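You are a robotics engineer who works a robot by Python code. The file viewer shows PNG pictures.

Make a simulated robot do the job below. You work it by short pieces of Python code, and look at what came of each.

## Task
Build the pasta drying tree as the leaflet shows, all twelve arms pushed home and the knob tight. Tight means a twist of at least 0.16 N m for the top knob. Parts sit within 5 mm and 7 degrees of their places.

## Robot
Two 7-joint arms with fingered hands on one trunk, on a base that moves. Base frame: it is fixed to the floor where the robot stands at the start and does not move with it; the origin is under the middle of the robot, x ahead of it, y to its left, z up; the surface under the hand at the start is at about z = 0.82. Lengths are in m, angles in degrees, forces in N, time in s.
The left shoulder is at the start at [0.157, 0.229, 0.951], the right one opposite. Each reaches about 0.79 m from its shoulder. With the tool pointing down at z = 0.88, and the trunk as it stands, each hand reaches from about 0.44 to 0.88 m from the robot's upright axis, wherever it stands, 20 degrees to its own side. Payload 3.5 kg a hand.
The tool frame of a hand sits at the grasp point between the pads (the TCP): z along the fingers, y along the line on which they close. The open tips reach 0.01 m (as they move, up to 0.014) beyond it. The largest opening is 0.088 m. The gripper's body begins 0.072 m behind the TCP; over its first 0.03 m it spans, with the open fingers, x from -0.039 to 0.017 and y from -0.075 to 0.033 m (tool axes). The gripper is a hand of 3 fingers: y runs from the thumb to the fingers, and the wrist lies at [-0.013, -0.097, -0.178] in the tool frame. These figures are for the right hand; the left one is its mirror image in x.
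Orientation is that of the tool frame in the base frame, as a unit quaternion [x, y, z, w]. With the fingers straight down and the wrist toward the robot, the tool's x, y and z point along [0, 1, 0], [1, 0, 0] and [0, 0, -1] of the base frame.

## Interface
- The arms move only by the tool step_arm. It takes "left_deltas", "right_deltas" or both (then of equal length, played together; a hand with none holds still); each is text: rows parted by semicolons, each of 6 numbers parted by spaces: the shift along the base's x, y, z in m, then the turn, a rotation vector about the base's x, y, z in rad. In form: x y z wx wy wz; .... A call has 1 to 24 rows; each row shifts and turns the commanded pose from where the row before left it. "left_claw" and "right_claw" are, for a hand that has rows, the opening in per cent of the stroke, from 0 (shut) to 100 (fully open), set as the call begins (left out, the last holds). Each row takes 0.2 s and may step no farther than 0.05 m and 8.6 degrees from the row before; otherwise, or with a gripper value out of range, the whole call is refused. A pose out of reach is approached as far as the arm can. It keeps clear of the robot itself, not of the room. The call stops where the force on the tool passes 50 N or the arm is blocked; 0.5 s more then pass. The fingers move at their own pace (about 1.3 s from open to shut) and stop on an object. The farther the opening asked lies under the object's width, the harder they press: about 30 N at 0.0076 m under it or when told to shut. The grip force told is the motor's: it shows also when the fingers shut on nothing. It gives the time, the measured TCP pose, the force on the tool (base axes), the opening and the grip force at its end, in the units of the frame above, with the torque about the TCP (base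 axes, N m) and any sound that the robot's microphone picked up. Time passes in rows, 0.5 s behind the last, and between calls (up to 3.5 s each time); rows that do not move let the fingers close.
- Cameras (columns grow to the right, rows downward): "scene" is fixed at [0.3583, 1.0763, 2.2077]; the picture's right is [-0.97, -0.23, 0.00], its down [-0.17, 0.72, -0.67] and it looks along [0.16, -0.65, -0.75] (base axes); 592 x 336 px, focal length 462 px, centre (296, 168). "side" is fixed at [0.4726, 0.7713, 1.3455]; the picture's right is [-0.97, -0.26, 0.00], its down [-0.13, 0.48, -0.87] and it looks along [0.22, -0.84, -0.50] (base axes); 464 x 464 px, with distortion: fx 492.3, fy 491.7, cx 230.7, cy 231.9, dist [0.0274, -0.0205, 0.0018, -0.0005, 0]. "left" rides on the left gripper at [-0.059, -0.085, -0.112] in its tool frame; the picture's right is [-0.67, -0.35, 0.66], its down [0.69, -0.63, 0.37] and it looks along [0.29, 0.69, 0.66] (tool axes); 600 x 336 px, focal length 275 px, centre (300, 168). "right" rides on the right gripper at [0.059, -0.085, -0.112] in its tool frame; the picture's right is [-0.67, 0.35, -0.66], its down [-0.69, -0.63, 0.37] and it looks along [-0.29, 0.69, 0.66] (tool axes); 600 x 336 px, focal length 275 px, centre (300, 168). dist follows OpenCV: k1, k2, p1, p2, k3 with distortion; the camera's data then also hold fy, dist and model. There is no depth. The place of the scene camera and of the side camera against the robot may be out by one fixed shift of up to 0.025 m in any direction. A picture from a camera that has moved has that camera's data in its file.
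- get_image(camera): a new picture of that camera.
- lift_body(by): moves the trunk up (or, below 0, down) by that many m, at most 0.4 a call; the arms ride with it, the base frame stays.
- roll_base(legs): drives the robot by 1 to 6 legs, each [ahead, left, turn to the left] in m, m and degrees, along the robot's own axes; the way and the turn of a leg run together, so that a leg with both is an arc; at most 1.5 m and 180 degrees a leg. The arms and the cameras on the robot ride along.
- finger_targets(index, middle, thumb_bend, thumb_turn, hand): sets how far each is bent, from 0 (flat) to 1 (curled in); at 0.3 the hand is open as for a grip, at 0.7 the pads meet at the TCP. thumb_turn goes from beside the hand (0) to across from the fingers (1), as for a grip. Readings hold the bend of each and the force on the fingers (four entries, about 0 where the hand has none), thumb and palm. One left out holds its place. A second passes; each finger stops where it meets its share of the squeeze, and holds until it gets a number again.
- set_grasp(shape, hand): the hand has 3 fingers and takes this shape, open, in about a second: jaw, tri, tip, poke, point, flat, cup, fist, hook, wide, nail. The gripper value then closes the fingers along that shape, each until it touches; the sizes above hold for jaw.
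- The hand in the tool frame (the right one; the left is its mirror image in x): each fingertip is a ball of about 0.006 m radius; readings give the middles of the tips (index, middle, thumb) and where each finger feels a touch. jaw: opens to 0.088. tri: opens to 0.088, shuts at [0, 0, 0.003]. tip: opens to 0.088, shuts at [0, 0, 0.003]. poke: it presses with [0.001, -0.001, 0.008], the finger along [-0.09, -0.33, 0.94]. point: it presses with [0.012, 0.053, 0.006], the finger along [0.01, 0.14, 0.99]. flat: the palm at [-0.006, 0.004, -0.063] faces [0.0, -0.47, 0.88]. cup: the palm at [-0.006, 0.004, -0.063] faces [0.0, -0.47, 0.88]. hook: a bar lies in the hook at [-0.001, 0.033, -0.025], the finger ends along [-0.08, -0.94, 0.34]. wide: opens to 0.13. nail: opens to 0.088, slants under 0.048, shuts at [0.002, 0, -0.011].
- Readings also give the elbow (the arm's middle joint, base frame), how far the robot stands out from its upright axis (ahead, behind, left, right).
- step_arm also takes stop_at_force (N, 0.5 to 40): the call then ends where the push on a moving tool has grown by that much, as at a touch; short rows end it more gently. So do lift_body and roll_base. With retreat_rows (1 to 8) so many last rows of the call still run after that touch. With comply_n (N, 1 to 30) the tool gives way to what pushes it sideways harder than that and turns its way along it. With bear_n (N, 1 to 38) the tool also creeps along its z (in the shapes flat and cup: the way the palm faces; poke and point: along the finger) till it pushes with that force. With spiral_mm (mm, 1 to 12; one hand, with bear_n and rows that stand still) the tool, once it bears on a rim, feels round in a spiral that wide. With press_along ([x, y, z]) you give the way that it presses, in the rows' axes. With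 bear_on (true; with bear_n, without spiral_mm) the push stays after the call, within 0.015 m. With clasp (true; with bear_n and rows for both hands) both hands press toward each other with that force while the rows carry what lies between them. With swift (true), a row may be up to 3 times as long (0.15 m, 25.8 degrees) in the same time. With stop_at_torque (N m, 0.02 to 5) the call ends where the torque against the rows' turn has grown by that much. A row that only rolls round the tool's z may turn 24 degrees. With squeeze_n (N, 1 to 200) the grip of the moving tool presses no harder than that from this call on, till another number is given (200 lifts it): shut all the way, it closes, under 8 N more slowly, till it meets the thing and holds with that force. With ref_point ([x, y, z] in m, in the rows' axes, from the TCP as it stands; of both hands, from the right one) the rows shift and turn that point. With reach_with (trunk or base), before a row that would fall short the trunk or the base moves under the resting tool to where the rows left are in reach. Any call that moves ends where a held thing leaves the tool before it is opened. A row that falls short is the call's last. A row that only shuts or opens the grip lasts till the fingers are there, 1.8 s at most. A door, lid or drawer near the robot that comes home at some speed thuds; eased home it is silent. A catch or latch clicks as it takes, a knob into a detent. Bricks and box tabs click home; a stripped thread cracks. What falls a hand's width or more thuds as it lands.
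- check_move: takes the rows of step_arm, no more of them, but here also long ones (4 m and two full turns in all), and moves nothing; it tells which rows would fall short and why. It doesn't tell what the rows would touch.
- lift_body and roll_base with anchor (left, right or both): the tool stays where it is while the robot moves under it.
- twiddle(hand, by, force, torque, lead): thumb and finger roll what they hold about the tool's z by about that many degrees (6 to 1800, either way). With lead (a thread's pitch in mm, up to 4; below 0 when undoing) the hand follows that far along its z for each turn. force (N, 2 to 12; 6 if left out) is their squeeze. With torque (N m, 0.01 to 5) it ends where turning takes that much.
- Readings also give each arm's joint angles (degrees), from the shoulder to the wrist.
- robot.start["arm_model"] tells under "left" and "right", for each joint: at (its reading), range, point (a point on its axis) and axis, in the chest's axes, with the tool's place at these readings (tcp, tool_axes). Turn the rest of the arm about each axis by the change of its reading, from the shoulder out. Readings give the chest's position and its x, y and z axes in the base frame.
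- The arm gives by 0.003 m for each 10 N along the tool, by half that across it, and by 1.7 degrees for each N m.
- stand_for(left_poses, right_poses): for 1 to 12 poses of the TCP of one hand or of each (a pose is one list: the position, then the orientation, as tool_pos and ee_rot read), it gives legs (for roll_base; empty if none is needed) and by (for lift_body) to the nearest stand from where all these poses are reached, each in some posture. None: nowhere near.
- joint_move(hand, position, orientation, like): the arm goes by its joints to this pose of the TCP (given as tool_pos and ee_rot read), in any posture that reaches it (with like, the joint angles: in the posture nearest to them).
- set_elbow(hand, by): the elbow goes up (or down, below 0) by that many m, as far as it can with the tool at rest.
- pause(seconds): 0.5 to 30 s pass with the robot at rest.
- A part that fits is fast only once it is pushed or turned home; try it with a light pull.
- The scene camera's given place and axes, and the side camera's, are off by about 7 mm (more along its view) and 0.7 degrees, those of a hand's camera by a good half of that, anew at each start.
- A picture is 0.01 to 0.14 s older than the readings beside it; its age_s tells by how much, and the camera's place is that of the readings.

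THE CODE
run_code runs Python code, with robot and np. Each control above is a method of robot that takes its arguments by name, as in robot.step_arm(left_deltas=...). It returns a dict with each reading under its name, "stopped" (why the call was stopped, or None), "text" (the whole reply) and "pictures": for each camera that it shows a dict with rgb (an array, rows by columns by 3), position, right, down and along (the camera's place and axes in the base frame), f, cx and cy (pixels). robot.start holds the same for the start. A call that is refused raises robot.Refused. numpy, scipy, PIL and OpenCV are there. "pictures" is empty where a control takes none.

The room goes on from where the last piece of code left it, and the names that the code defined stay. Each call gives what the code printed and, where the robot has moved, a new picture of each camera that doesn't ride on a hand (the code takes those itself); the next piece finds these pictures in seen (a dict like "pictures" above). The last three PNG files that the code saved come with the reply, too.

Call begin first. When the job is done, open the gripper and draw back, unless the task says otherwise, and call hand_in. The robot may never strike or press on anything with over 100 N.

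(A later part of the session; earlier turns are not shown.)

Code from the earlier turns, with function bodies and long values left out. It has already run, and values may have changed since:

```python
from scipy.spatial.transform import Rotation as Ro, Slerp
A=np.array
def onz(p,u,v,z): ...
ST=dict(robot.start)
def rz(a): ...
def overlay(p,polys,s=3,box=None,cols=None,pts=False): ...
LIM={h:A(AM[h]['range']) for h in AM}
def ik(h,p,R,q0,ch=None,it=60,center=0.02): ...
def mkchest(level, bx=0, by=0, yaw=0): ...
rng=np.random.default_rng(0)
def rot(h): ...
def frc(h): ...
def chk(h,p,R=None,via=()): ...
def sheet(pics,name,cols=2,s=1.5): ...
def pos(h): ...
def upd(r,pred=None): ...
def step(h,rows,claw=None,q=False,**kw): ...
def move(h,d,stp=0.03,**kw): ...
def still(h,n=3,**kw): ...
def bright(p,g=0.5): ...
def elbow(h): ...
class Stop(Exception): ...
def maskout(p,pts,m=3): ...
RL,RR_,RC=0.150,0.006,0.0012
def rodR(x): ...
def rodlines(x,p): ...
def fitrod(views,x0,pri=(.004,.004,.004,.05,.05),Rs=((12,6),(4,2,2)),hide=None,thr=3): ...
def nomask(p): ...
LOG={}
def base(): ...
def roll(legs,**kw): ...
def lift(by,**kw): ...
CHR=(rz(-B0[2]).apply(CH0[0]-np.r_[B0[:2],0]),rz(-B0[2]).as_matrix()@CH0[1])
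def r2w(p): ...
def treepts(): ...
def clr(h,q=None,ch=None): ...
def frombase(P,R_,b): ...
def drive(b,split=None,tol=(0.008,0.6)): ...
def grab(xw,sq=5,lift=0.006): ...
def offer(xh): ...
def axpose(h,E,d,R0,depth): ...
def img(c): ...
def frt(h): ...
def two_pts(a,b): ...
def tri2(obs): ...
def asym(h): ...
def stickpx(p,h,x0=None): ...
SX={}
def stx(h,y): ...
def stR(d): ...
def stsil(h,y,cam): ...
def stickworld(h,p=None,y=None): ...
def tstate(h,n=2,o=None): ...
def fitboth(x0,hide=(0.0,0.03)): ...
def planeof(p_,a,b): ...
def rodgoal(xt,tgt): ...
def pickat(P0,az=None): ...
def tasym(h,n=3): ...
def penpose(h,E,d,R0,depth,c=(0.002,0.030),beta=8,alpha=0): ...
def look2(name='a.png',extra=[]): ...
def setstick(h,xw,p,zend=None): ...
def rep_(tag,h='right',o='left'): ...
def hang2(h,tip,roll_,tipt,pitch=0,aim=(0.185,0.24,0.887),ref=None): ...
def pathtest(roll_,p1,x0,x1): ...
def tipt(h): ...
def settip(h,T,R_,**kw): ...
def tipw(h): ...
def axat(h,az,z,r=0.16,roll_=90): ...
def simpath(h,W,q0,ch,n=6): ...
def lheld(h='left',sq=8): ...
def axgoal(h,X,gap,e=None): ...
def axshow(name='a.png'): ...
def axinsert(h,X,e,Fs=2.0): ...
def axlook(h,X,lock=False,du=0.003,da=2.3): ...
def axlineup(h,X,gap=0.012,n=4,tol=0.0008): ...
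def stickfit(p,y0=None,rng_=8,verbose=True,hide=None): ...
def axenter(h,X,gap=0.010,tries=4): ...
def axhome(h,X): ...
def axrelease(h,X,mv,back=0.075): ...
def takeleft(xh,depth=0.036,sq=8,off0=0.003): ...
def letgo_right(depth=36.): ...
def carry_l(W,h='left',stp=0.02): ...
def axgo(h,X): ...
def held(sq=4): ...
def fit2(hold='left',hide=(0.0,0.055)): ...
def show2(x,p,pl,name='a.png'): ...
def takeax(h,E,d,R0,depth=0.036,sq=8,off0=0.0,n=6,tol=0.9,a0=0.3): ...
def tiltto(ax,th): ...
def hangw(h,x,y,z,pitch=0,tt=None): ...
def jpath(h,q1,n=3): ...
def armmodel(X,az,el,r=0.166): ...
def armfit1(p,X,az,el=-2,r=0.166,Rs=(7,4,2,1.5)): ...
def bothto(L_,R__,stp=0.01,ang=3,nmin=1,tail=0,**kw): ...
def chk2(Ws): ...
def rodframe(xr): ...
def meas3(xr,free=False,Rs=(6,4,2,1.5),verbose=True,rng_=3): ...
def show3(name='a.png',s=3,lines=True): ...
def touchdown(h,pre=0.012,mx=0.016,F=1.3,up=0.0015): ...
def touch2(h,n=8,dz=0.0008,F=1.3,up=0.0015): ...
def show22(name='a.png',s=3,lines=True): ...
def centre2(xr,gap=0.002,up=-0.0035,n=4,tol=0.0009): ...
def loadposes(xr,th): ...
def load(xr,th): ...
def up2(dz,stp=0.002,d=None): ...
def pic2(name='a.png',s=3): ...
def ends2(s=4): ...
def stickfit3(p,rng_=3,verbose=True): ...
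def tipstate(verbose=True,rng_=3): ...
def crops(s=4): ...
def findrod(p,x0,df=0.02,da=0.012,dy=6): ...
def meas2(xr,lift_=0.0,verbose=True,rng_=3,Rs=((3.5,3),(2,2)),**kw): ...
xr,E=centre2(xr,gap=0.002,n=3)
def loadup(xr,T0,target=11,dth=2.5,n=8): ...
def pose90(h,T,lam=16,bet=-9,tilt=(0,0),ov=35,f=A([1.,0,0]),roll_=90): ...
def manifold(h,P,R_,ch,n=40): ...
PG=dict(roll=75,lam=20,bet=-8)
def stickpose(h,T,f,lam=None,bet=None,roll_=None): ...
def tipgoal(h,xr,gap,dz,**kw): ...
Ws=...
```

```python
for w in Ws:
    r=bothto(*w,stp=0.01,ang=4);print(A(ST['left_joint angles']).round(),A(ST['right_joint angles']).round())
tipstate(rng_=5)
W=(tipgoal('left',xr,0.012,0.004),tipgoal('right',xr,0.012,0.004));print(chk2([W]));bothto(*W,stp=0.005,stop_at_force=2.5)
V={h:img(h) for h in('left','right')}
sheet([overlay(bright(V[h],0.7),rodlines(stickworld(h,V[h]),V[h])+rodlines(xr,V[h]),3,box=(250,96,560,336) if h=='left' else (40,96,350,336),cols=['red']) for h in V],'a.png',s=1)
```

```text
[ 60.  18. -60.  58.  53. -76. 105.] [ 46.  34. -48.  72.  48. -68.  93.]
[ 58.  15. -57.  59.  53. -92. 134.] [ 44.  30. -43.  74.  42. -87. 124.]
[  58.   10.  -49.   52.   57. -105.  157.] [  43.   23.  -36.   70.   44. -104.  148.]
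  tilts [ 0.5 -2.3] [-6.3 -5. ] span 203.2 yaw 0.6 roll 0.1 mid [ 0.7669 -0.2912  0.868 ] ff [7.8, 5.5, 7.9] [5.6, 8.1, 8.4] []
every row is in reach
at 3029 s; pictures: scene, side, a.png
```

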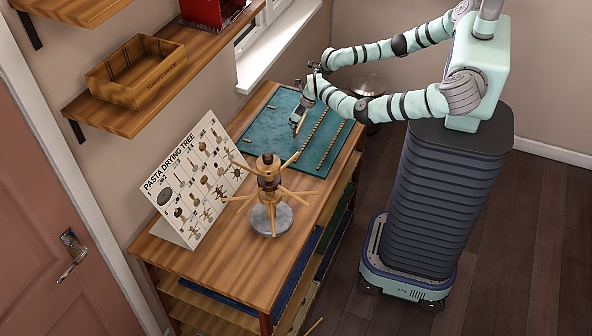

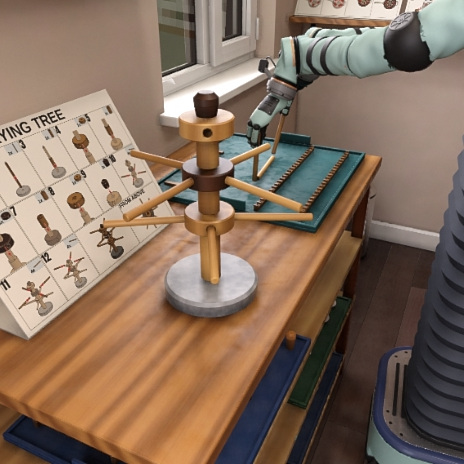

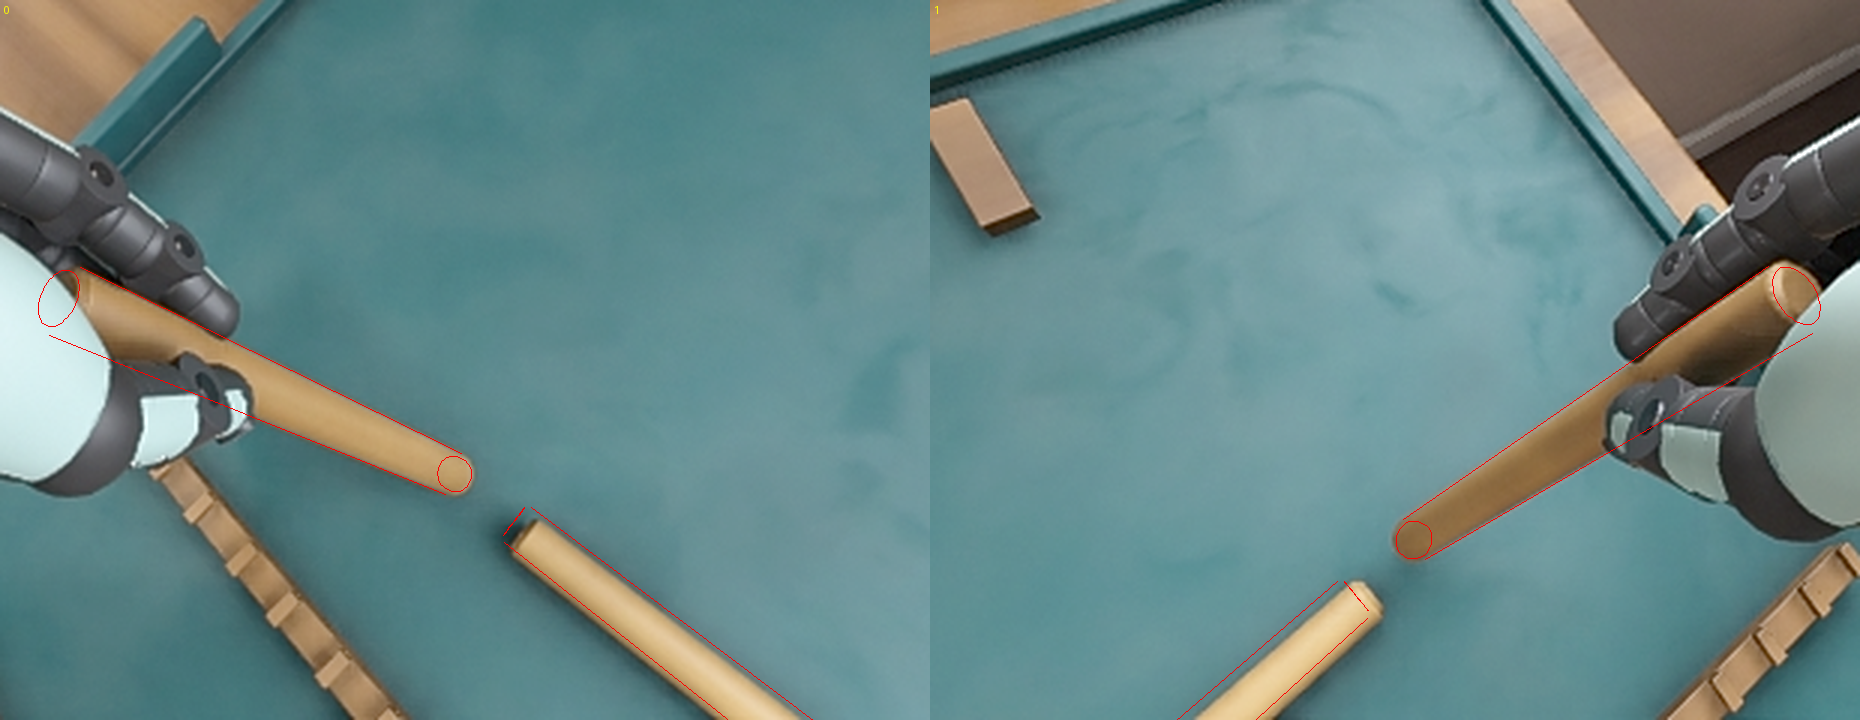

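```python
ZF={}
def lowpt(h): u=rot(h).apply(stx(h,SX[h])[1]);return 0.0048*np.hypot(u[0],u[1])
def findfloor(h,pre=0.0,n=12):
    stickfit3(img(h),verbose=False)
    if pre: move(h,[0,0,-pre],stp=0.003,stop_at_force=2,q=True)
    upd(robot.pause(seconds=1.5));F0=frc(h)[2];o=[]
    for k in range(n):
        r=step(h,[[0,0,-0.0009,0,0,0]]+[np.zeros(6)]*6,q=True);f=frc(h)[2]-F0;o.append((round(tipw(h)[2],4),round(f,1)))
        if f>1.2 or 'short' in r['text']: break
    print(' ',h,[tuple(map(float,a)) for a in o],'short' if 'short' in r['text'] else '')
    if f>1.2: ZF[h]=tipw(h)[2]+f*0.0002-lowpt(h)
    step(h,[[0,0,0.001,0,0,0]]*2,q=True);return f>1.2
def meas2(xr,verbose=True,rng_=3,Rs=((3.5,3),(2,2)),**kw):
    V={h:img(h) for h in('left','right')};E={};XR={};En={};T={};U={}
    for h,s in(('left',1),('right',-1)):
        p=V[h];stickfit3(p,rng_=rng_,verbose=False);xs=stickworld(h,p);T[h]=xs[:3]+rodR(xs).apply([RL,0,0]);U[h]=-rodR(xs).apply([1,0,0])
        x0=A(xr,float).copy();x0[2]=ZF[h]+0.006;x0[4]=0;pm=maskout(nomask(p),np.concatenate(rodlines(xs,p)),1)
        x=fitrod([pm],findrod(pm,x0,**kw),pri=(.004,.004,1e-6,.04,1e-6),Rs=Rs);XR[h]=x;C,a,f=rodframe(x);En[h]=C+a*s*RL/2
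    M=0.5*(En['left']+En['right']);d=En['left']-En['right'];d[2]=0;Ln=np.linalg.norm(d);a=d/Ln;f=np.cross(a,[0,0,1])
    for h,s in(('left',1),('right',-1)):
        v=T[h]-En[h];u=U[h];E[h]=A([s*v@a-0.0055,v@f,v[2]])
        if verbose: print('  %-5s gap %.1f fwd %.1f up %.1f'%(h,*(E[h]*1000)),'lean in %.1f back %.1f'%(np.degrees(np.arctan2(s*u@a,u[2])),np.degrees(np.arctan2(u@f,u[2]))),'tilt',SX[h][:2].round(1),'ff',[ST[h+'_finger forces'][i] for i in(0,1,4)],'end',En[h].round(4),'%.1f'%np.degrees(XR[h][3]),'L %.1f'%(Ln*1000))
    LOG['m2']=(V,XR,{h:stickworld(h,V[h]) for h in V})
    if abs(Ln-RL)>0.007: show22();raise Stop('cameras disagree')
    return two_pts(M+a*RL/2,M-a*RL/2),E
def show22(name='a.png',s=3,lines=True):
    V,XR,XS=LOG['m2']
    sheet([overlay(bright(V[h],0.7),rodlines(XR[h],V[h])+rodlines(XS[h],V[h]) if lines else [],s,box=(270,116,570,336) if h=='left' else (30,116,330,336),cols=['red']) for h in V],name,s=1)
findfloor('left',0.003);findfloor('right',0.003);print(ZF)
xr,E=centre2(xr,gap=0.002,up=-0.0032,n=4);show22();T0=tipstate()
```

```text
left [(0.8331, 0.6), (0.8321, 1.3)] 
  right [(0.8335, 0.8), (0.8323, 0.4), (0.8312, 0.3), (0.8303, 0.3), (0.8295, 0.6), (0.8284, -0.3), (0.8279, 1.9)] 
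{'left': np.float64(0.8305793104798485), 'right': np.float64(0.8265062814334062)}
code352:12: RuntimeWarning: Mean of empty slice
  P=C0+n*o+np.outer(ss,d);sc=np.nanmean(sm(P+n*0.003))+np.nanmean(sm(P-n*0.003))-np.nanmean(sm(P+n*0.010))-np.nanmean(sm(P-n*0.010));best.append((np.nan_to_num(sc,nan=-1e9),y,o))
  left  gap 17.0 fwd 1.3 up -2.3 lean in 20.4 back -8.2 tilt [ 0.7 -2.7] ff [7.2, 5.6, 7.5] end [ 0.7557 -0.2199  0.8366] -83.8 L 149.7
  right gap 10.1 fwd 7.8 up -2.2 lean in 19.4 back -10.8 tilt [-4.  -3.8] ff [5.7, 8.0, 8.5] end [ 0.7718 -0.3687  0.8325] -83.1 L 149.7
  left  gap 3.8 fwd -0.6 up -3.1 lean in 20.4 back -8.2 tilt [ 0.7 -2.8] ff [7.2, 5.7, 7.7] end [ 0.7564 -0.2196  0.8366] -83.8 L 149.3
  right gap 4.1 fwd 1.5 up -3.1 lean in 19.4 back -10.9 tilt [-3.9 -3.8] ff [5.7, 8.0, 8.4] end [ 0.7722 -0.368   0.8325] -83.3 L 149.3
  left  gap 1.4 fwd -0.4 up -3.3 lean in 20.4 back -8.2 tilt [ 0.7 -2.7] ff [7.2, 5.7, 7.6] end [ 0.7566 -0.219   0.8366] -83.7 L 146.1
  right gap 3.9 fwd 0.3 up -2.5 lean in 20.3 back -11.1 tilt [-3.6 -4.5] ff [5.7, 8.0, 8.4] end [ 0.772  -0.3644  0.8325] -83.2 L 146.1
  left  gap 1.9 fwd -0.1 up -3.5 lean in 20.4 back -8.2 tilt [ 0.7 -2.7] ff [7.3, 5.6, 7.5] end [ 0.7568 -0.2192  0.8366] -83.8 L 145.8
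  right gap 3.6 fwd -0.1 up -3.8 lean in 19.9 back -10.7 tilt [-3.9 -4.2] ff [6.1, 8.2, 9.3] end [ 0.772  -0.3643  0.8325] -83.2 L 145.8
  tilts [ 0.7 -2.7] [-3.9 -4.2] span 162.5 yaw -0.5 roll 1.5 mid [ 0.7644 -0.2926  0.8309] ff [7.3, 5.6, 7.5] [6.1, 8.2, 9.3] []
at 3050 s; pictures: scene, side, a.png
```

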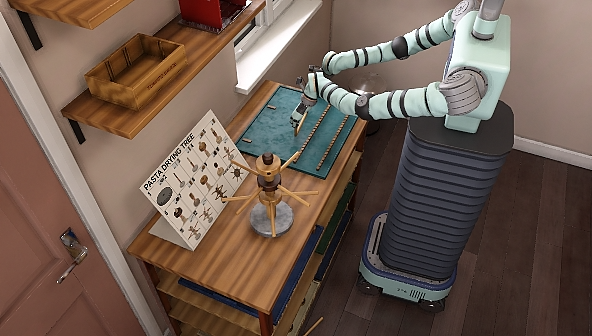

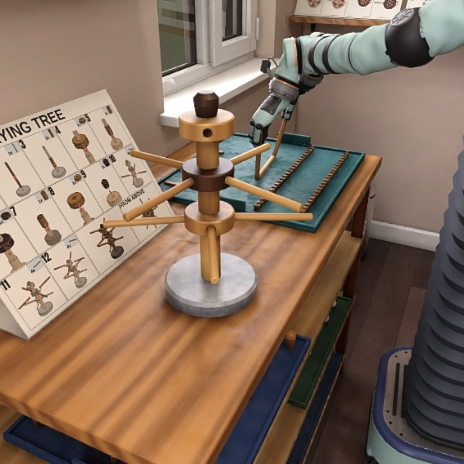

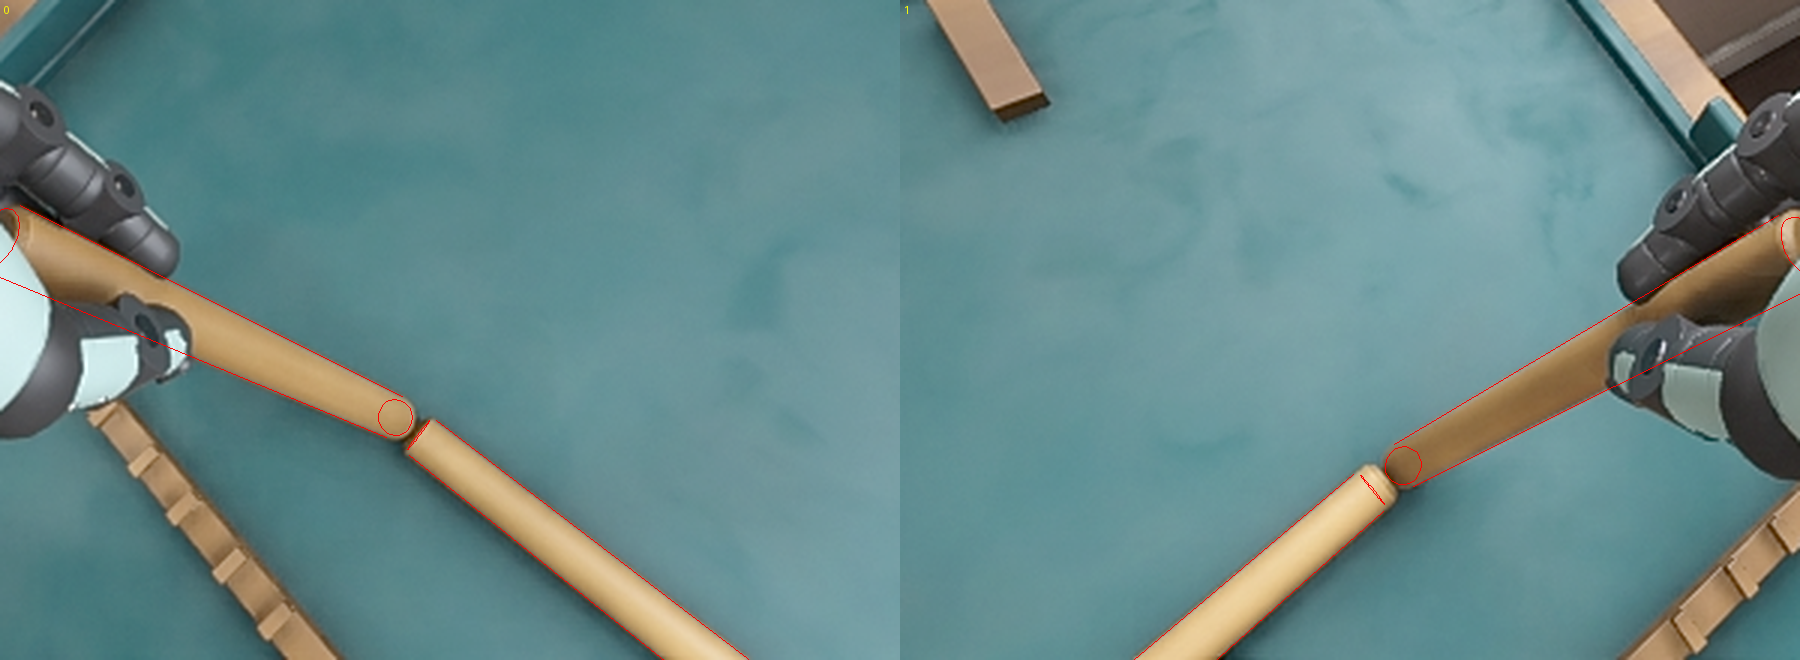

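```python
def findfloor(h,pre=0.0,n=12):
    stickfit3(img(h),verbose=False)
    if pre: move(h,[0,0,-pre],stp=0.003,stop_at_force=2,q=True)
    upd(robot.pause(seconds=2.5));F0=frc(h)[2];o=[];ok=False
    for k in range(n):
        r=step(h,[[0,0,-0.0008,0,0,0]]+[np.zeros(6)]*8,q=True);f=frc(h)[2]-F0;o.append((round(tipw(h)[2],4),round(f,1)))
        if f>1.7: ok=True;break
        if 'short' in r['text']: break
    print(' ',h,[tuple(map(float,a)) for a in o],'short' if 'short' in r['text'] else '')
    if ok: ZF[h]=tipw(h)[2]+f*0.00025-lowpt(h)
    step(h,[[0,0,0.001,0,0,0]]*2,q=True);return ok
C,a,f=rodframe(xr);bothto((pos('left')+a*0.006,rot('left')),(pos('right')-a*0.008,rot('right')),stp=0.003)
findfloor('left');print(ZF)
xr,E=meas2(xr);show22()
```

```text
left [(0.8333, -0.2), (0.8323, -0.5), (0.8317, -0.3), (0.8304, -0.7), (0.8297, 0.6), (0.8288, 0.5), (0.828, 2.0)] 
{'left': np.float64(0.8267675723784926), 'right': np.float64(0.8265062814334062)}
  left  gap 7.5 fwd 2.4 up -3.3 lean in 20.5 back -8.8 tilt [-0.1 -2.6] ff [9.7, 8.6, 8.4] end [ 0.756  -0.2178  0.8328] -83.6 L 151.6
  right gap 7.3 fwd 0.3 up -3.5 lean in 19.9 back -11.2 tilt [-3.6 -4.2] ff [5.9, 8.4, 9.3] end [ 0.7729 -0.3685  0.8325] -83.2 L 151.6
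at 3068 s; pictures: scene, side, a.png
```

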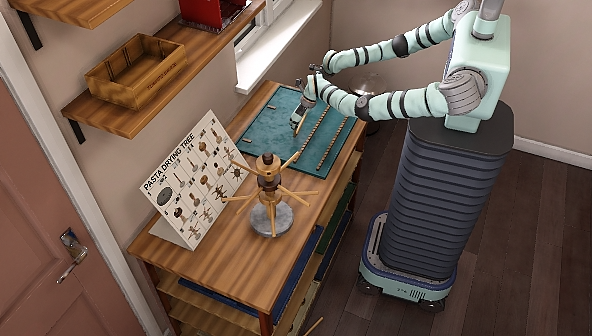

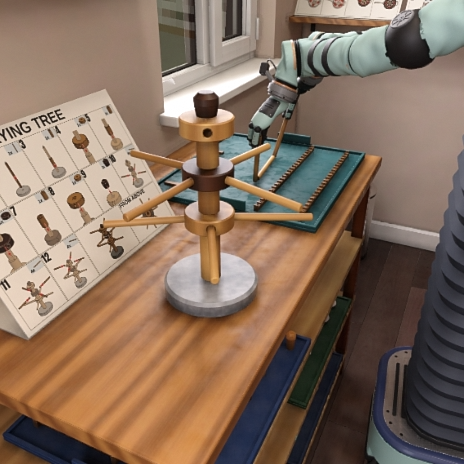

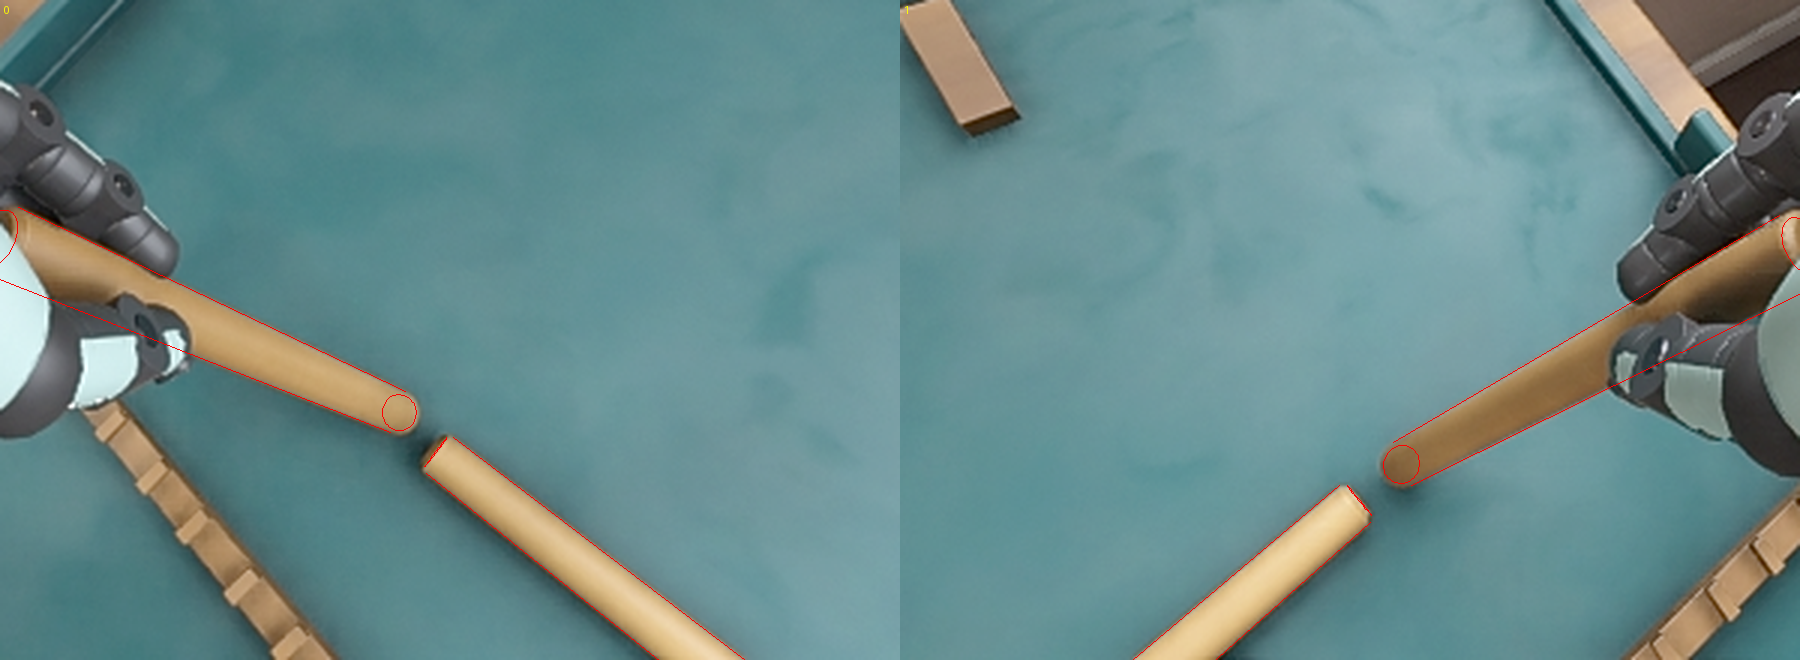

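```python
def turnhands(xr,th,pred=1.0,ang=1.0):
    W=loadposes(xr,th)
    for h,w in zip(('left','right'),W):
        d0=stx(h,SX[h])[1];d=w[1].inv().apply(rot(h).apply(d0));t=np.degrees(np.arctan(d[:2]/d[2]));SX[h][:2]+=pred*(t-SX[h][:2])
    return bothto(*W,stp=0.003,ang=ang,tail=2)
def loadup(xr,T0,total=12,dth=2.0,ymax=11):
    C,a,f=rodframe(xr);II=[];tot=0
    while tot<total-0.01:
        turnhands(xr,dth);tot+=dth;print('%.1f'%tot,end='');T=tipstate();II+=crops()
        if max(abs(SX['left'][0]),abs(SX['right'][0]))>12: print('x tilt!');break
        e={h:T0[h]-T[h] for h in T};df=0.5*(e['left']@f-e['right']@f)
        W=[(pos(h)+0.7*f*s*df*(abs(df)>0.0012)+[0,0,e[h][2]*(abs(e[h][2])>0.0008)],rot(h)) for h,s in(('left',1),('right',-1))]
        if max(np.linalg.norm(w[0]-pos(h)) for w,h in zip(W,T))>0: bothto(*W,stp=0.001,tail=1)
        if max(SX['left'][1],SX['right'][1])>ymax: break
    return II
def closegap(xr,E):
    C,a,f=rodframe(xr);bothto(*[(pos(h)-a*s*(E[h][0]-0.0003)-f*E[h][1]*0.7,rot(h)) for h,s in(('left',1),('right',-1))],stp=0.002,tail=2)
xr,E=centre2(xr,gap=0.0055,up=-0.0032,n=3);closegap(xr,E);T0=tipstate();II=crops()
II+=loadup(xr,T0)
up2(0.010);tipstate();II+=crops()
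upd(robot.pause(seconds=3));tipstate();II+=crops()
sheet(II,'a.png',cols=8,s=1)
```

```text
left  gap 7.5 fwd 2.4 up -3.3 lean in 20.5 back -8.8 tilt [-0.1 -2.6] ff [9.7, 8.6, 8.4] end [ 0.756  -0.2178  0.8328] -83.6 L 151.6
  right gap 7.3 fwd 0.3 up -3.5 lean in 19.9 back -11.2 tilt [-3.6 -4.2] ff [5.9, 8.4, 9.3] end [ 0.7729 -0.3685  0.8325] -83.2 L 151.6
  left  gap 8.1 fwd 0.5 up -3.6 lean in 19.7 back -8.8 tilt [ 0.2 -1.8] ff [9.0, 8.3, 7.6] end [ 0.7561 -0.2186  0.8328] -83.7 L 150.4
  right gap 6.0 fwd -0.3 up -3.3 lean in 19.9 back -11.2 tilt [-3.6 -4.2] ff [6.2, 8.3, 9.4] end [ 0.7733 -0.368   0.8325] -83.2 L 150.4
  left  gap 5.0 fwd -0.7 up -3.2 lean in 19.7 back -8.9 tilt [ 0.2 -1.8] ff [9.0, 8.3, 7.6] end [ 0.7569 -0.2179  0.8328] -83.6 L 150.7
  right gap 6.1 fwd -0.3 up -3.3 lean in 19.9 back -11.2 tilt [-3.6 -4.2] ff [6.0, 8.4, 9.4] end [ 0.7735 -0.3677  0.8325] -83.2 L 150.7
  tilts [ 0.1 -2. ] [-3.5 -4.3] span 161.8 yaw -0.2 roll 0.2 mid [ 0.7652 -0.293   0.8295] ff [8.8, 8.3, 7.5] [6.1, 8.4, 9.4] []
2.0  tilts [-0.2 -0.4] [-3.6 -2.3] span 159.9 yaw -0.3 roll 0.3 mid [ 0.7656 -0.293   0.83  ] ff [9.0, 7.4, 7.4] [6.0, 8.7, 9.2] []
4.0  tilts [-0.2  2.1] [-3.7 -0.5] span 159.9 yaw -0.4 roll 0.4 mid [ 0.7671 -0.2923  0.8304] ff [8.9, 7.4, 7.5] [5.7, 8.9, 9.1] []
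6.0  tilts [-0.4  3.5] [-5.2  1.7] span 159.4 yaw -1.4 roll 0.2 mid [ 0.766  -0.2929  0.8297] ff [8.8, 7.6, 7.5] [5.6, 9.4, 9.2] []
8.0  tilts [-2.9  7.8] [-6.7  2.6] span 160.3 yaw -3.6 roll 0.4 mid [ 0.7675 -0.2911  0.8298] ff [9.3, 8.2, 8.5] [5.9, 9.3, 8.7] []
10.0  tilts [-2.7 10.5] [-6.5  5.4] span 161.9 yaw -1.3 roll 0.6 mid [ 0.7684 -0.2908  0.8292] ff [10.1, 8.5, 8.5] [5.5, 9.0, 9.0] []
12.0  tilts [-0.5 11. ] [-4.2  8.8] span 161.4 yaw 2.8 roll -0.3 mid [ 0.7703 -0.2917  0.8303] ff [8.5, 8.3, 8.2] [5.3, 9.7, 9.7] []
  tilts [-0.8 10.2] [-3.2  9.3] span 160.1 yaw 2.0 roll -0.1 mid [ 0.7721 -0.2922  0.84  ] ff [7.9, 7.8, 8.1] [6.5, 9.9, 9.2] []
  tilts [-0.4 11.1] [-3.1  9.3] span 161.7 yaw 2.2 roll -0.4 mid [ 0.7718 -0.2913  0.8397] ff [7.9, 7.8, 8.1] [6.5, 9.7, 9.2] []
at 3088 s; pictures: scene, side, a.png
```

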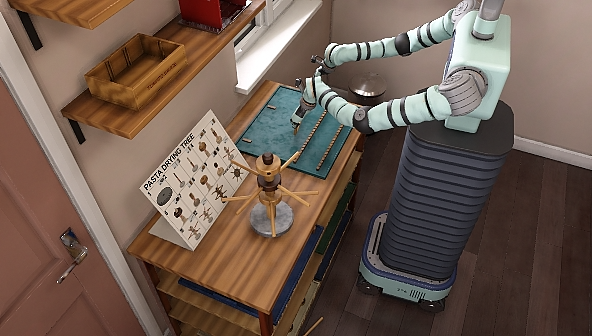

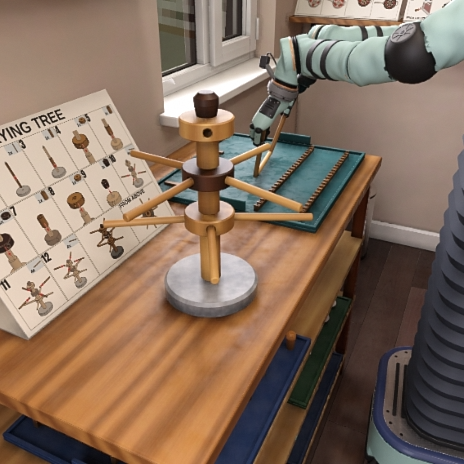

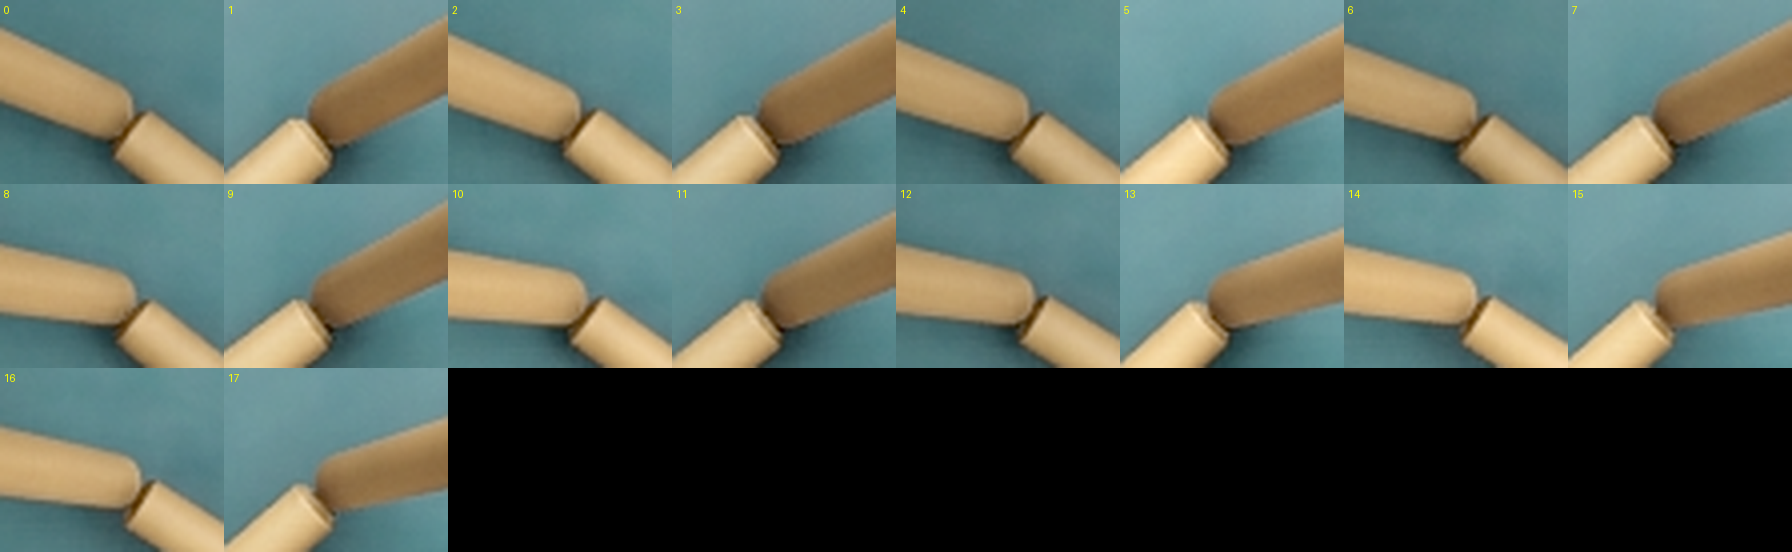

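```python
II=[]
for k in range(3):
    up2(0,0.004,d=[0.008*(1 if k%2 else -1),0,0]);upd(robot.pause(seconds=2));tipstate()
II+=crops()
for k in range(11):
    turnhands(xr,-1,ang=0.5);upd(robot.pause(seconds=0.7));print(k+1,end='');T=tipstate();II+=crops()
    if np.linalg.norm(T['left']-T['right'])<0.157: break
sheet(II,'a.png',cols=8,s=1)
```

```text
tilts [-0.6 10.3] [-1.   9.6] span 160.4 yaw 3.4 roll -0.6 mid [ 0.7662 -0.2917  0.8406] ff [8.0, 7.9, 8.0] [8.8, 11.5, 9.7] []
  tilts [-0.4 10.7] [-1.2  9.5] span 161.6 yaw 3.3 roll -0.4 mid [ 0.7736 -0.2914  0.8406] ff [8.4, 7.9, 8.6] [8.3, 11.5, 9.4] []
  tilts [-0.9  9.4] [-2.1  9.5] span 159.2 yaw 3.1 roll 0.1 mid [ 0.7652 -0.2932  0.841 ] ff [8.6, 7.7, 8.5] [7.5, 11.0, 9.3] []
1  tilts [-0.6  9.3] [-1.8  8.4] span 159.9 yaw 3.0 roll 0.0 mid [ 0.7643 -0.2928  0.8403] ff [8.6, 7.7, 8.5] [6.9, 11.7, 9.7] []
2  tilts [-1.  8.] [-2.2  6.8] span 160.1 yaw 2.6 roll 0.1 mid [ 0.7645 -0.2925  0.8404] ff [8.6, 7.3, 8.3] [6.9, 11.5, 9.8] []
3  tilts [-0.9  7. ] [-2.5  5.8] span 160.6 yaw 2.4 roll -0.1 mid [ 0.7639 -0.2922  0.8399] ff [8.7, 7.2, 8.4] [7.0, 11.4, 9.7] []
4  tilts [-0.7  7.1] [-2.7  4.8] span 161.5 yaw 2.7 roll -0.2 mid [ 0.7631 -0.2921  0.8397] ff [8.9, 7.0, 8.4] [6.8, 11.0, 9.4] []
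5  tilts [-1.3  2.9] [-3.1  1.9] span 151.9 yaw 2.3 roll 0.2 mid [ 0.7607 -0.2933  0.8409] ff [8.4, 6.0, 8.2] [6.2, 10.3, 9.0] []
at 3107 s; pictures: scene, side, a.png
```

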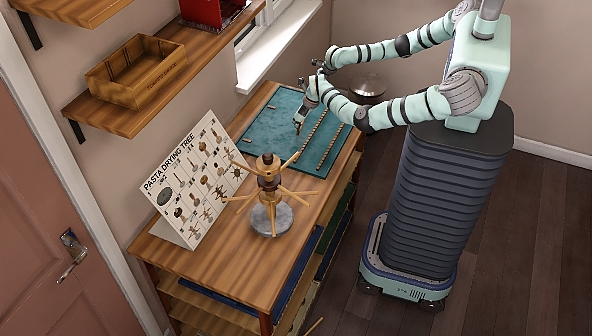

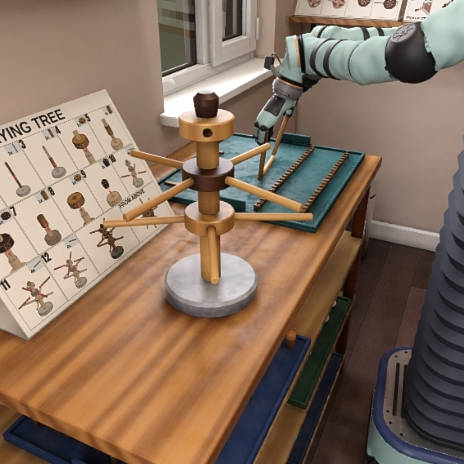

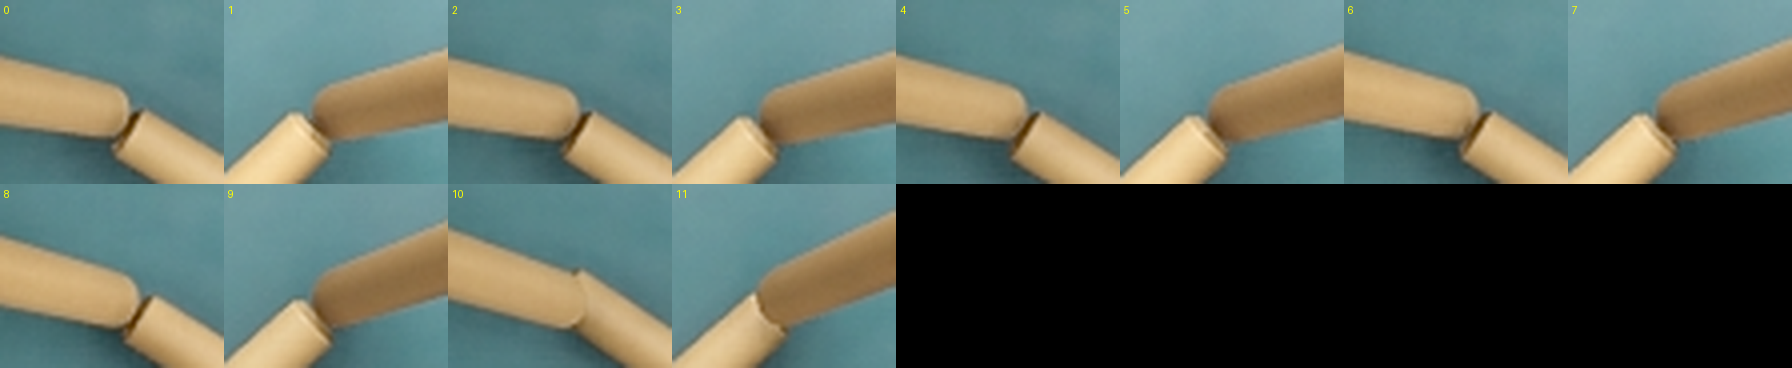

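```python
C,a,f=rodframe(xr);bothto((pos('left')+a*0.02,rot('left')),(pos('right')-a*0.02,rot('right')),stp=0.005)
up2(0.05,0.01);tipstate(rng_=5)
roll([[-0.42,0,0]]);drive((-0.27,-0.1,0),tol=(0.03,0.8));drive((-0.27,0.25,0),tol=(0.02,0.8))
tipstate();print(A(ST['left_joint angles']).round(),A(ST['right_joint angles']).round(),ST['stands out'])
V=LOG['ts'];sheet([bright(V['left'],0.7),bright(V['right'],0.7)],'a.png',cols=2,s=1.6)
```

```text
tilts [ 0.6 -2.1] [-3.2  1.7] span 185.0 yaw 3.7 roll 1.0 mid [ 0.7581 -0.2978  0.8921] ff [9.7, 7.4, 8.6] [5.6, 9.8, 8.7] []
base [-0.253 -0.335  6.1  ]  []
base [-0.272 -0.106  0.3  ]  []
base [-0.271  0.243  0.   ]  []
  tilts [-0.6 -1.6] [-3.2  1.3] span 183.8 yaw 3.0 roll 0.4 mid [0.3224 0.1755 0.8933] ff [8.9, 6.9, 7.9] [5.6, 9.7, 8.8] []
[  55.   15.  -47.   64.   64. -108.  158.] [  40.   27.  -31.   79.   52. -105.  146.] [0.593, 0.251, 0.336, 0.408]
at 3118 s; pictures: scene, side, a.png
```

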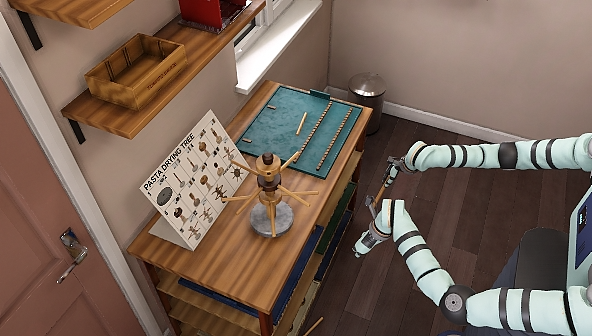

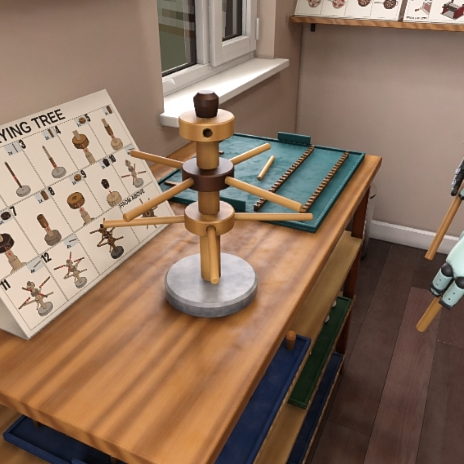

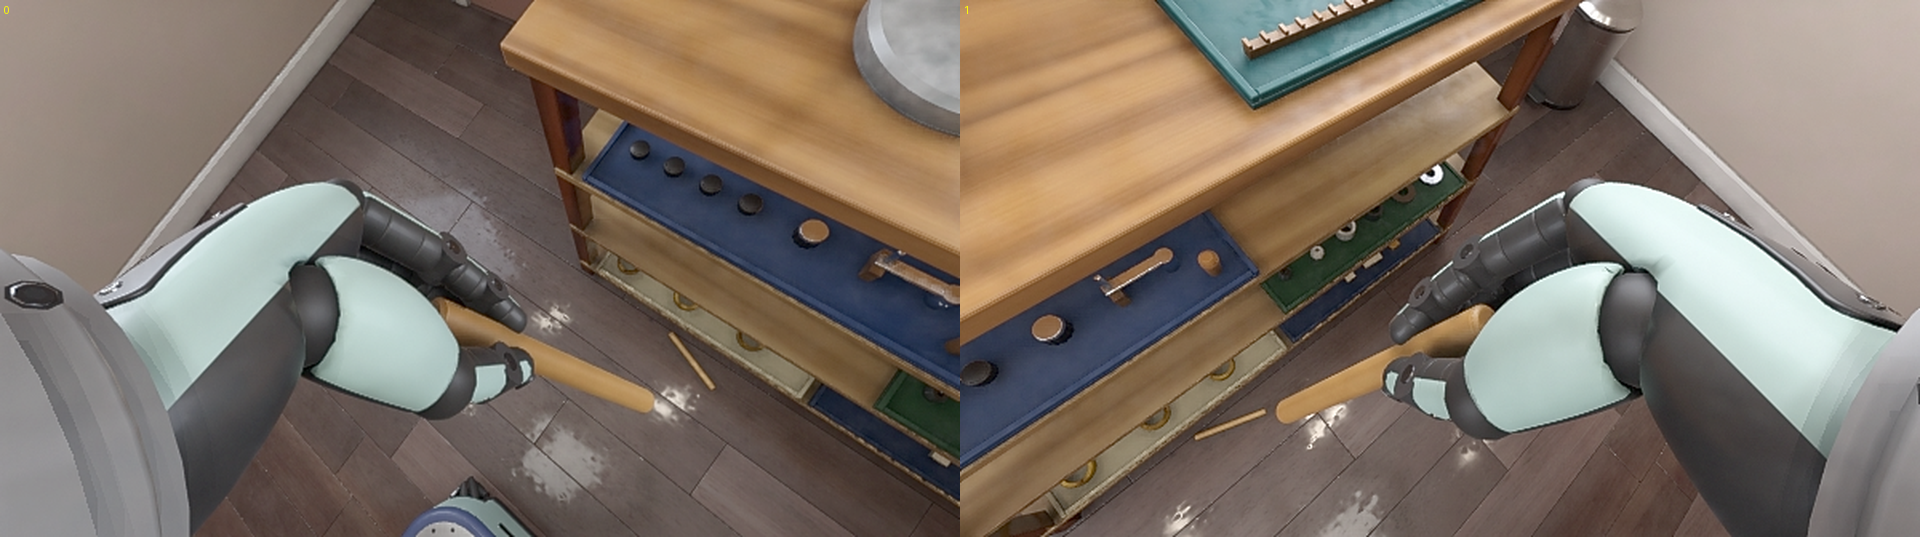

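```python
pl,pr=V['left'],V['right']
print('ends L',onz(pl,669/1.6,333/1.6,0.006).round(3),onz(pl,713/1.6,388/1.6,0.006).round(3),'R',onz(pr,(1196-960)/1.6,438/1.6,0.006).round(3),onz(pr,(1265-960)/1.6,412/1.6,0.006).round(3),'wall',onz(pl,345/1.6,45/1.6,0).round(2),onz(pl,200/1.6,215/1.6,0).round(2))
def fwd(): return rz(base()[2]).apply([1,0,0])
def rob(x,y,z): return r2w([x,y,z])
def pair(x,z,y=0.095,**kw): return stickpose('left',rob(x,y,z),fwd(),**kw),stickpose('right',rob(x,-y,z),fwd(),**kw)
def qq(tag=''): print(tag,A(ST['left_joint angles']).round().astype(int),A(ST['right_joint angles']).round().astype(int),'elbows',(rz(-base()[2]).apply(elbow('left')-np.r_[base()[:2],0])).round(2),'trunk',ST['trunk travel left (down, up)'])
Ws=[pair(0.55,0.85),pair(0.48,0.75),pair(0.43,0.64)];print(chk2(Ws))
for w in Ws: r=bothto(*w,stp=0.015,ang=3);qq()
tipstate()
```

```text
ends L [0.507 0.27  0.006] [0.457 0.129 0.006] R [0.506 0.268 0.006] [0.455 0.13  0.006] wall [0.74 1.75 0.  ] [-0.09  1.79  0.  ]
every row is in reach
 [  47   21  -49   74   61 -113  162] [  38   18  -35   78   49 -112  153] elbows [0.26 0.3  1.17] trunk [-0.418, 0.037]
 [  29   17  -46   77   41 -105  158] [ 28  19 -45  79  39 -98 155] elbows [0.18 0.29 1.1 ] trunk [-0.418, 0.037]
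 [ 26  13 -57  60  28 -82 158] [ 22  14 -52  62  23 -76 155] elbows [0.16 0.27 1.08] trunk [-0.418, 0.037]
  tilts [ 0.1 -1.2] [-3.9  1.6] span 193.1 yaw 0.6 roll -0.0 mid [0.1577 0.2419 0.639 ] ff [7.7, 6.0, 7.3] [4.0, 6.5, 8.7] []
at 3125 s; pictures: scene, side
```

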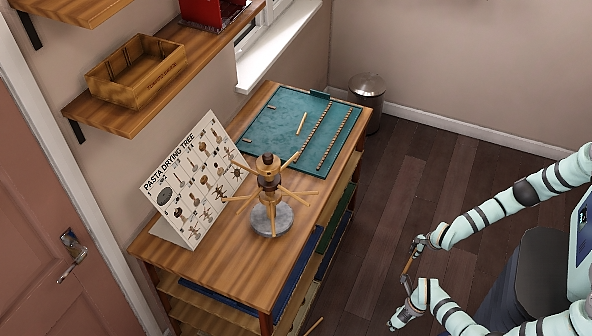

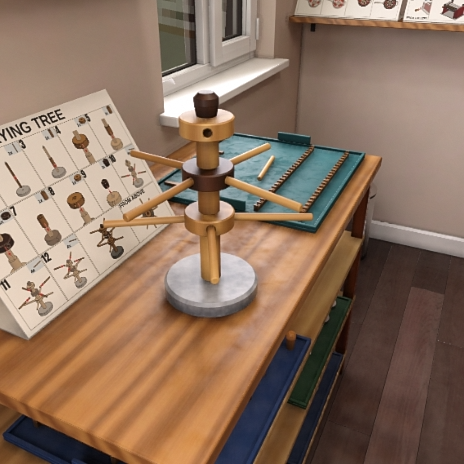

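```python
for k in range(4):
    by=max(-0.105,ST['trunk travel left (down, up)'][0])
    r=lift(by);qq();tipstate()
    if r['stopped']: break
print(r['text'][:600])
```

```text
trunk [-0.313, 0.142] [-0.284  0.245  1.238]  []
 [ 11  -9 -11  64 -11 -76 125] [  8 -10  -7  67 -12 -69 119] elbows [0.09 0.19 0.95] trunk [-0.313, 0.142]
  tilts [-1.  -1.7] [-1.5  0. ] span 190.8 yaw 0.9 roll -0.5 mid [0.1596 0.2424 0.5356] ff [9.6, 7.0, 9.9] [8.4, 11.7, 9.3] []
trunk [-0.208, 0.247] [-0.251  0.243  1.13 ]  []
 [ 12  -1 -23  74  -1 -84 135] [ 11   3 -25  77   3 -80 136] elbows [0.1  0.22 0.82] trunk [-0.208, 0.247]
  tilts [-2.1  0.2] [-2.  -1.3] span 191.4 yaw -0.1 roll -1.1 mid [0.1592 0.2447 0.4312] ff [9.6, 7.6, 7.8] [6.4, 8.7, 8.8] []
trunk [-0.103, 0.352] [-0.203  0.244  1.014]  []
 [ 14   4 -27  88   3 -93 141] [ 12   6 -26  90   4 -86 139] elbows [0.11 0.25 0.7 ] trunk [-0.103, 0.352]
  tilts [-0.7 -1. ] [-3.3 -0.7] span 191.6 yaw 0.0 roll -0.9 mid [0.1567 0.2434 0.3257] ff [7.5, 4.5, 7.6] [6.4, 7.2, 8.9] []
trunk [0.0, 0.455] [-0.145  0.245  0.885]  []
 [  16    7  -28  103    3 -100  144] [ 12   7 -25 105   0 -91 139] elbows [0.11 0.26 0.57] trunk [0.0, 0.455]
  tilts [-2.4 -0.7] [-2.2  0.1] span 190.4 yaw 0.5 roll -0.6 mid [0.1608 0.2432 0.2231] ff [5.7, 3.3, 7.4] [5.9, 8.1, 8.6] []
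clock: 3132.0
left_tool_pos: [0.2064, 0.3425, 0.3327]
left_ee_rot: [0.236, 0.957, -0.151, 0.073]
left_wrist_force: [0.5, -0.3, -0.6]
left_wrist_torque: [-0.01, -0.01, 0.0]
left_opening: 0.0016
left_grasp_force: 8.7
left_shape: tri
left_bend: [0.7, 0.7, 0.69, 1.0]
left_finger forces: [5.7, 3.3, 0.0, 0.1, 7.4, 0.0]
left_fingertips: [[-0.0076, 0.0067, 0.0037], [0.0079, 0.0053, 0.0038], [-0.0005, -0.009, 0.0031]]
left_touch: [[-0.0051, 0.0042, 0.003], [0.0052, 0.0037, 0.0024], [-0.0005, -0.0049, 0.0028]]
left_joint angles: [15.7, 7.1, -28.4, 103.1, 3.1, -100.1, 143.7]
left_elbow: [-0.0685, 0.5237,
at 3132 s; pictures: scene, side
```

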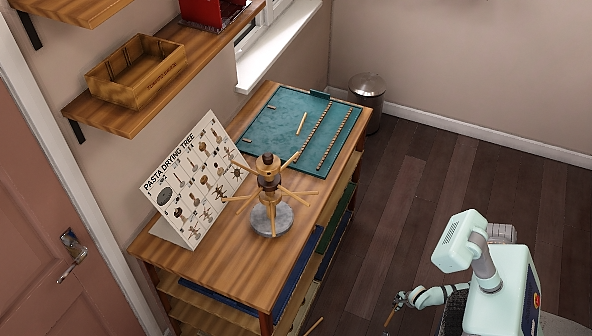

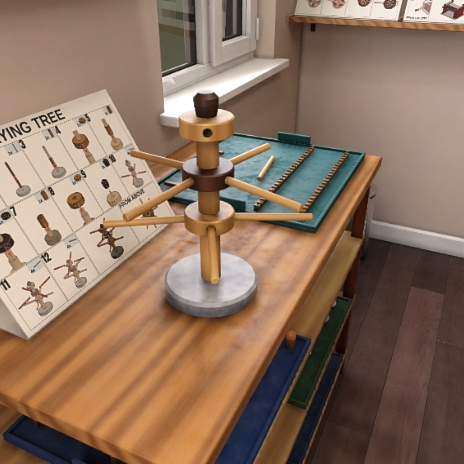

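```python
for x in(0.31,0.33,0.35,0.37):
    print(x,chk2([pair(0.39,0.12),pair(x,0.03),pair(x,-0.001,0.088)])[:230])
for x,y,bet,lam in[(0.36,0.2,-16,10),(0.38,0.2,-16,10),(0.36,0.24,-18,8),(0.38,0.24,-22,8),(0.40,0.24,-18,8)]:
    w=stickpose('right',rob(x,-y,0.001),fwd(),lam=lam,bet=bet);w0=stickpose('right',rob(0.39,-y,0.1),fwd(),lam=lam,bet=bet)
    P,R_=w;pts=A([[0.075,-0.10,-0.13],[0.059,-0.085,-0.112],[0.02,0.035,-0.04],[0.02,0.02,0.0],[0.03,-0.04,-0.115]]);Q=P+R_.apply(pts)-rob(x,-y,0)
    print(x,y,bet,chk('right',*w,via=[w0])[:160],'\n    fwd of tip',(Q@fwd()).round(3),'z',Q[:,2].round(2))
```

```text
0.31 left hand would fall short: row 3, 4 (row 3: the arm would meet the robot's body; short by 0.027 m and 0.0 degrees; no clear posture reaches the last pose from here; with reach_with the robot looks for a place from which the rows 
0.33 left hand would fall short: row 3 (row 3: the arm would meet the robot's body; short by 0.02 m and 0.0 degrees; another posture of the arm reaches the last pose; with reach_with the robot looks for a place from which the rows are 
0.35 right hand would fall short: row 3 (row 3: the arm would meet the robot's body; short by 0.008 m and 0.0 degrees; another posture of the arm reaches the last pose; with reach_with the robot looks for a place from which the rows ar
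0.37 right hand would fall short: row 3 (row 3: joint 7 at its end (1 is at the shoulder); short by 0.004 m and 0.0 degrees; another posture of the arm reaches the last pose; with reach_with the robot looks for a place from which the r
0.36 0.2 -16 right hand would fall short: row 3 (row 3: the arm would meet the robot's body; short by 0.026 m and 0.0 degrees; no clear posture reaches the last pose from he 
    fwd of tip [-0.032 -0.037 -0.016 -0.008 -0.051] z [0.27 0.25 0.15 0.12 0.23]
0.38 0.2 -16 right hand would fall short: row 3 (row 3: joint 7 at its end (1 is at the shoulder); short by 0.022 m and 0.0 degrees; another posture of the arm reaches the l 
    fwd of tip [-0.032 -0.037 -0.016 -0.008 -0.051] z [0.27 0.25 0.15 0.12 0.23]
0.36 0.24 -18 right hand would fall short: row 3 (row 3: joint 7 at its end (1 is at the shoulder); short by 0.029 m and 0.0 degrees; no clear posture reaches the last pose f 
    fwd of tip [-0.04  -0.044 -0.022 -0.012 -0.059] z [0.26 0.24 0.15 0.12 0.23]
0.38 0.24 -22 right hand would fall short: row 3 (row 3: joint 7 at its end (1 is at the shoulder); short by 0.05 m and 0.0 degrees; no clear posture reaches the last pose fr 
    fwd of tip [-0.058 -0.06  -0.033 -0.021 -0.075] z [0.26 0.24 0.15 0.12 0.23]
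0.4 0.24 -18 right hand would fall short: row 3 (row 3: joint 7 at its end (1 is at the shoulder); short by 0.023 m and 0.0 degrees; no clear posture reaches the last pose f 
    fwd of tip [-0.04  -0.044 -0.022 -0.012 -0.059] z [0.26 0.24 0.15 0.12 0.23]
at 3132 s; pictures: scene, side
```

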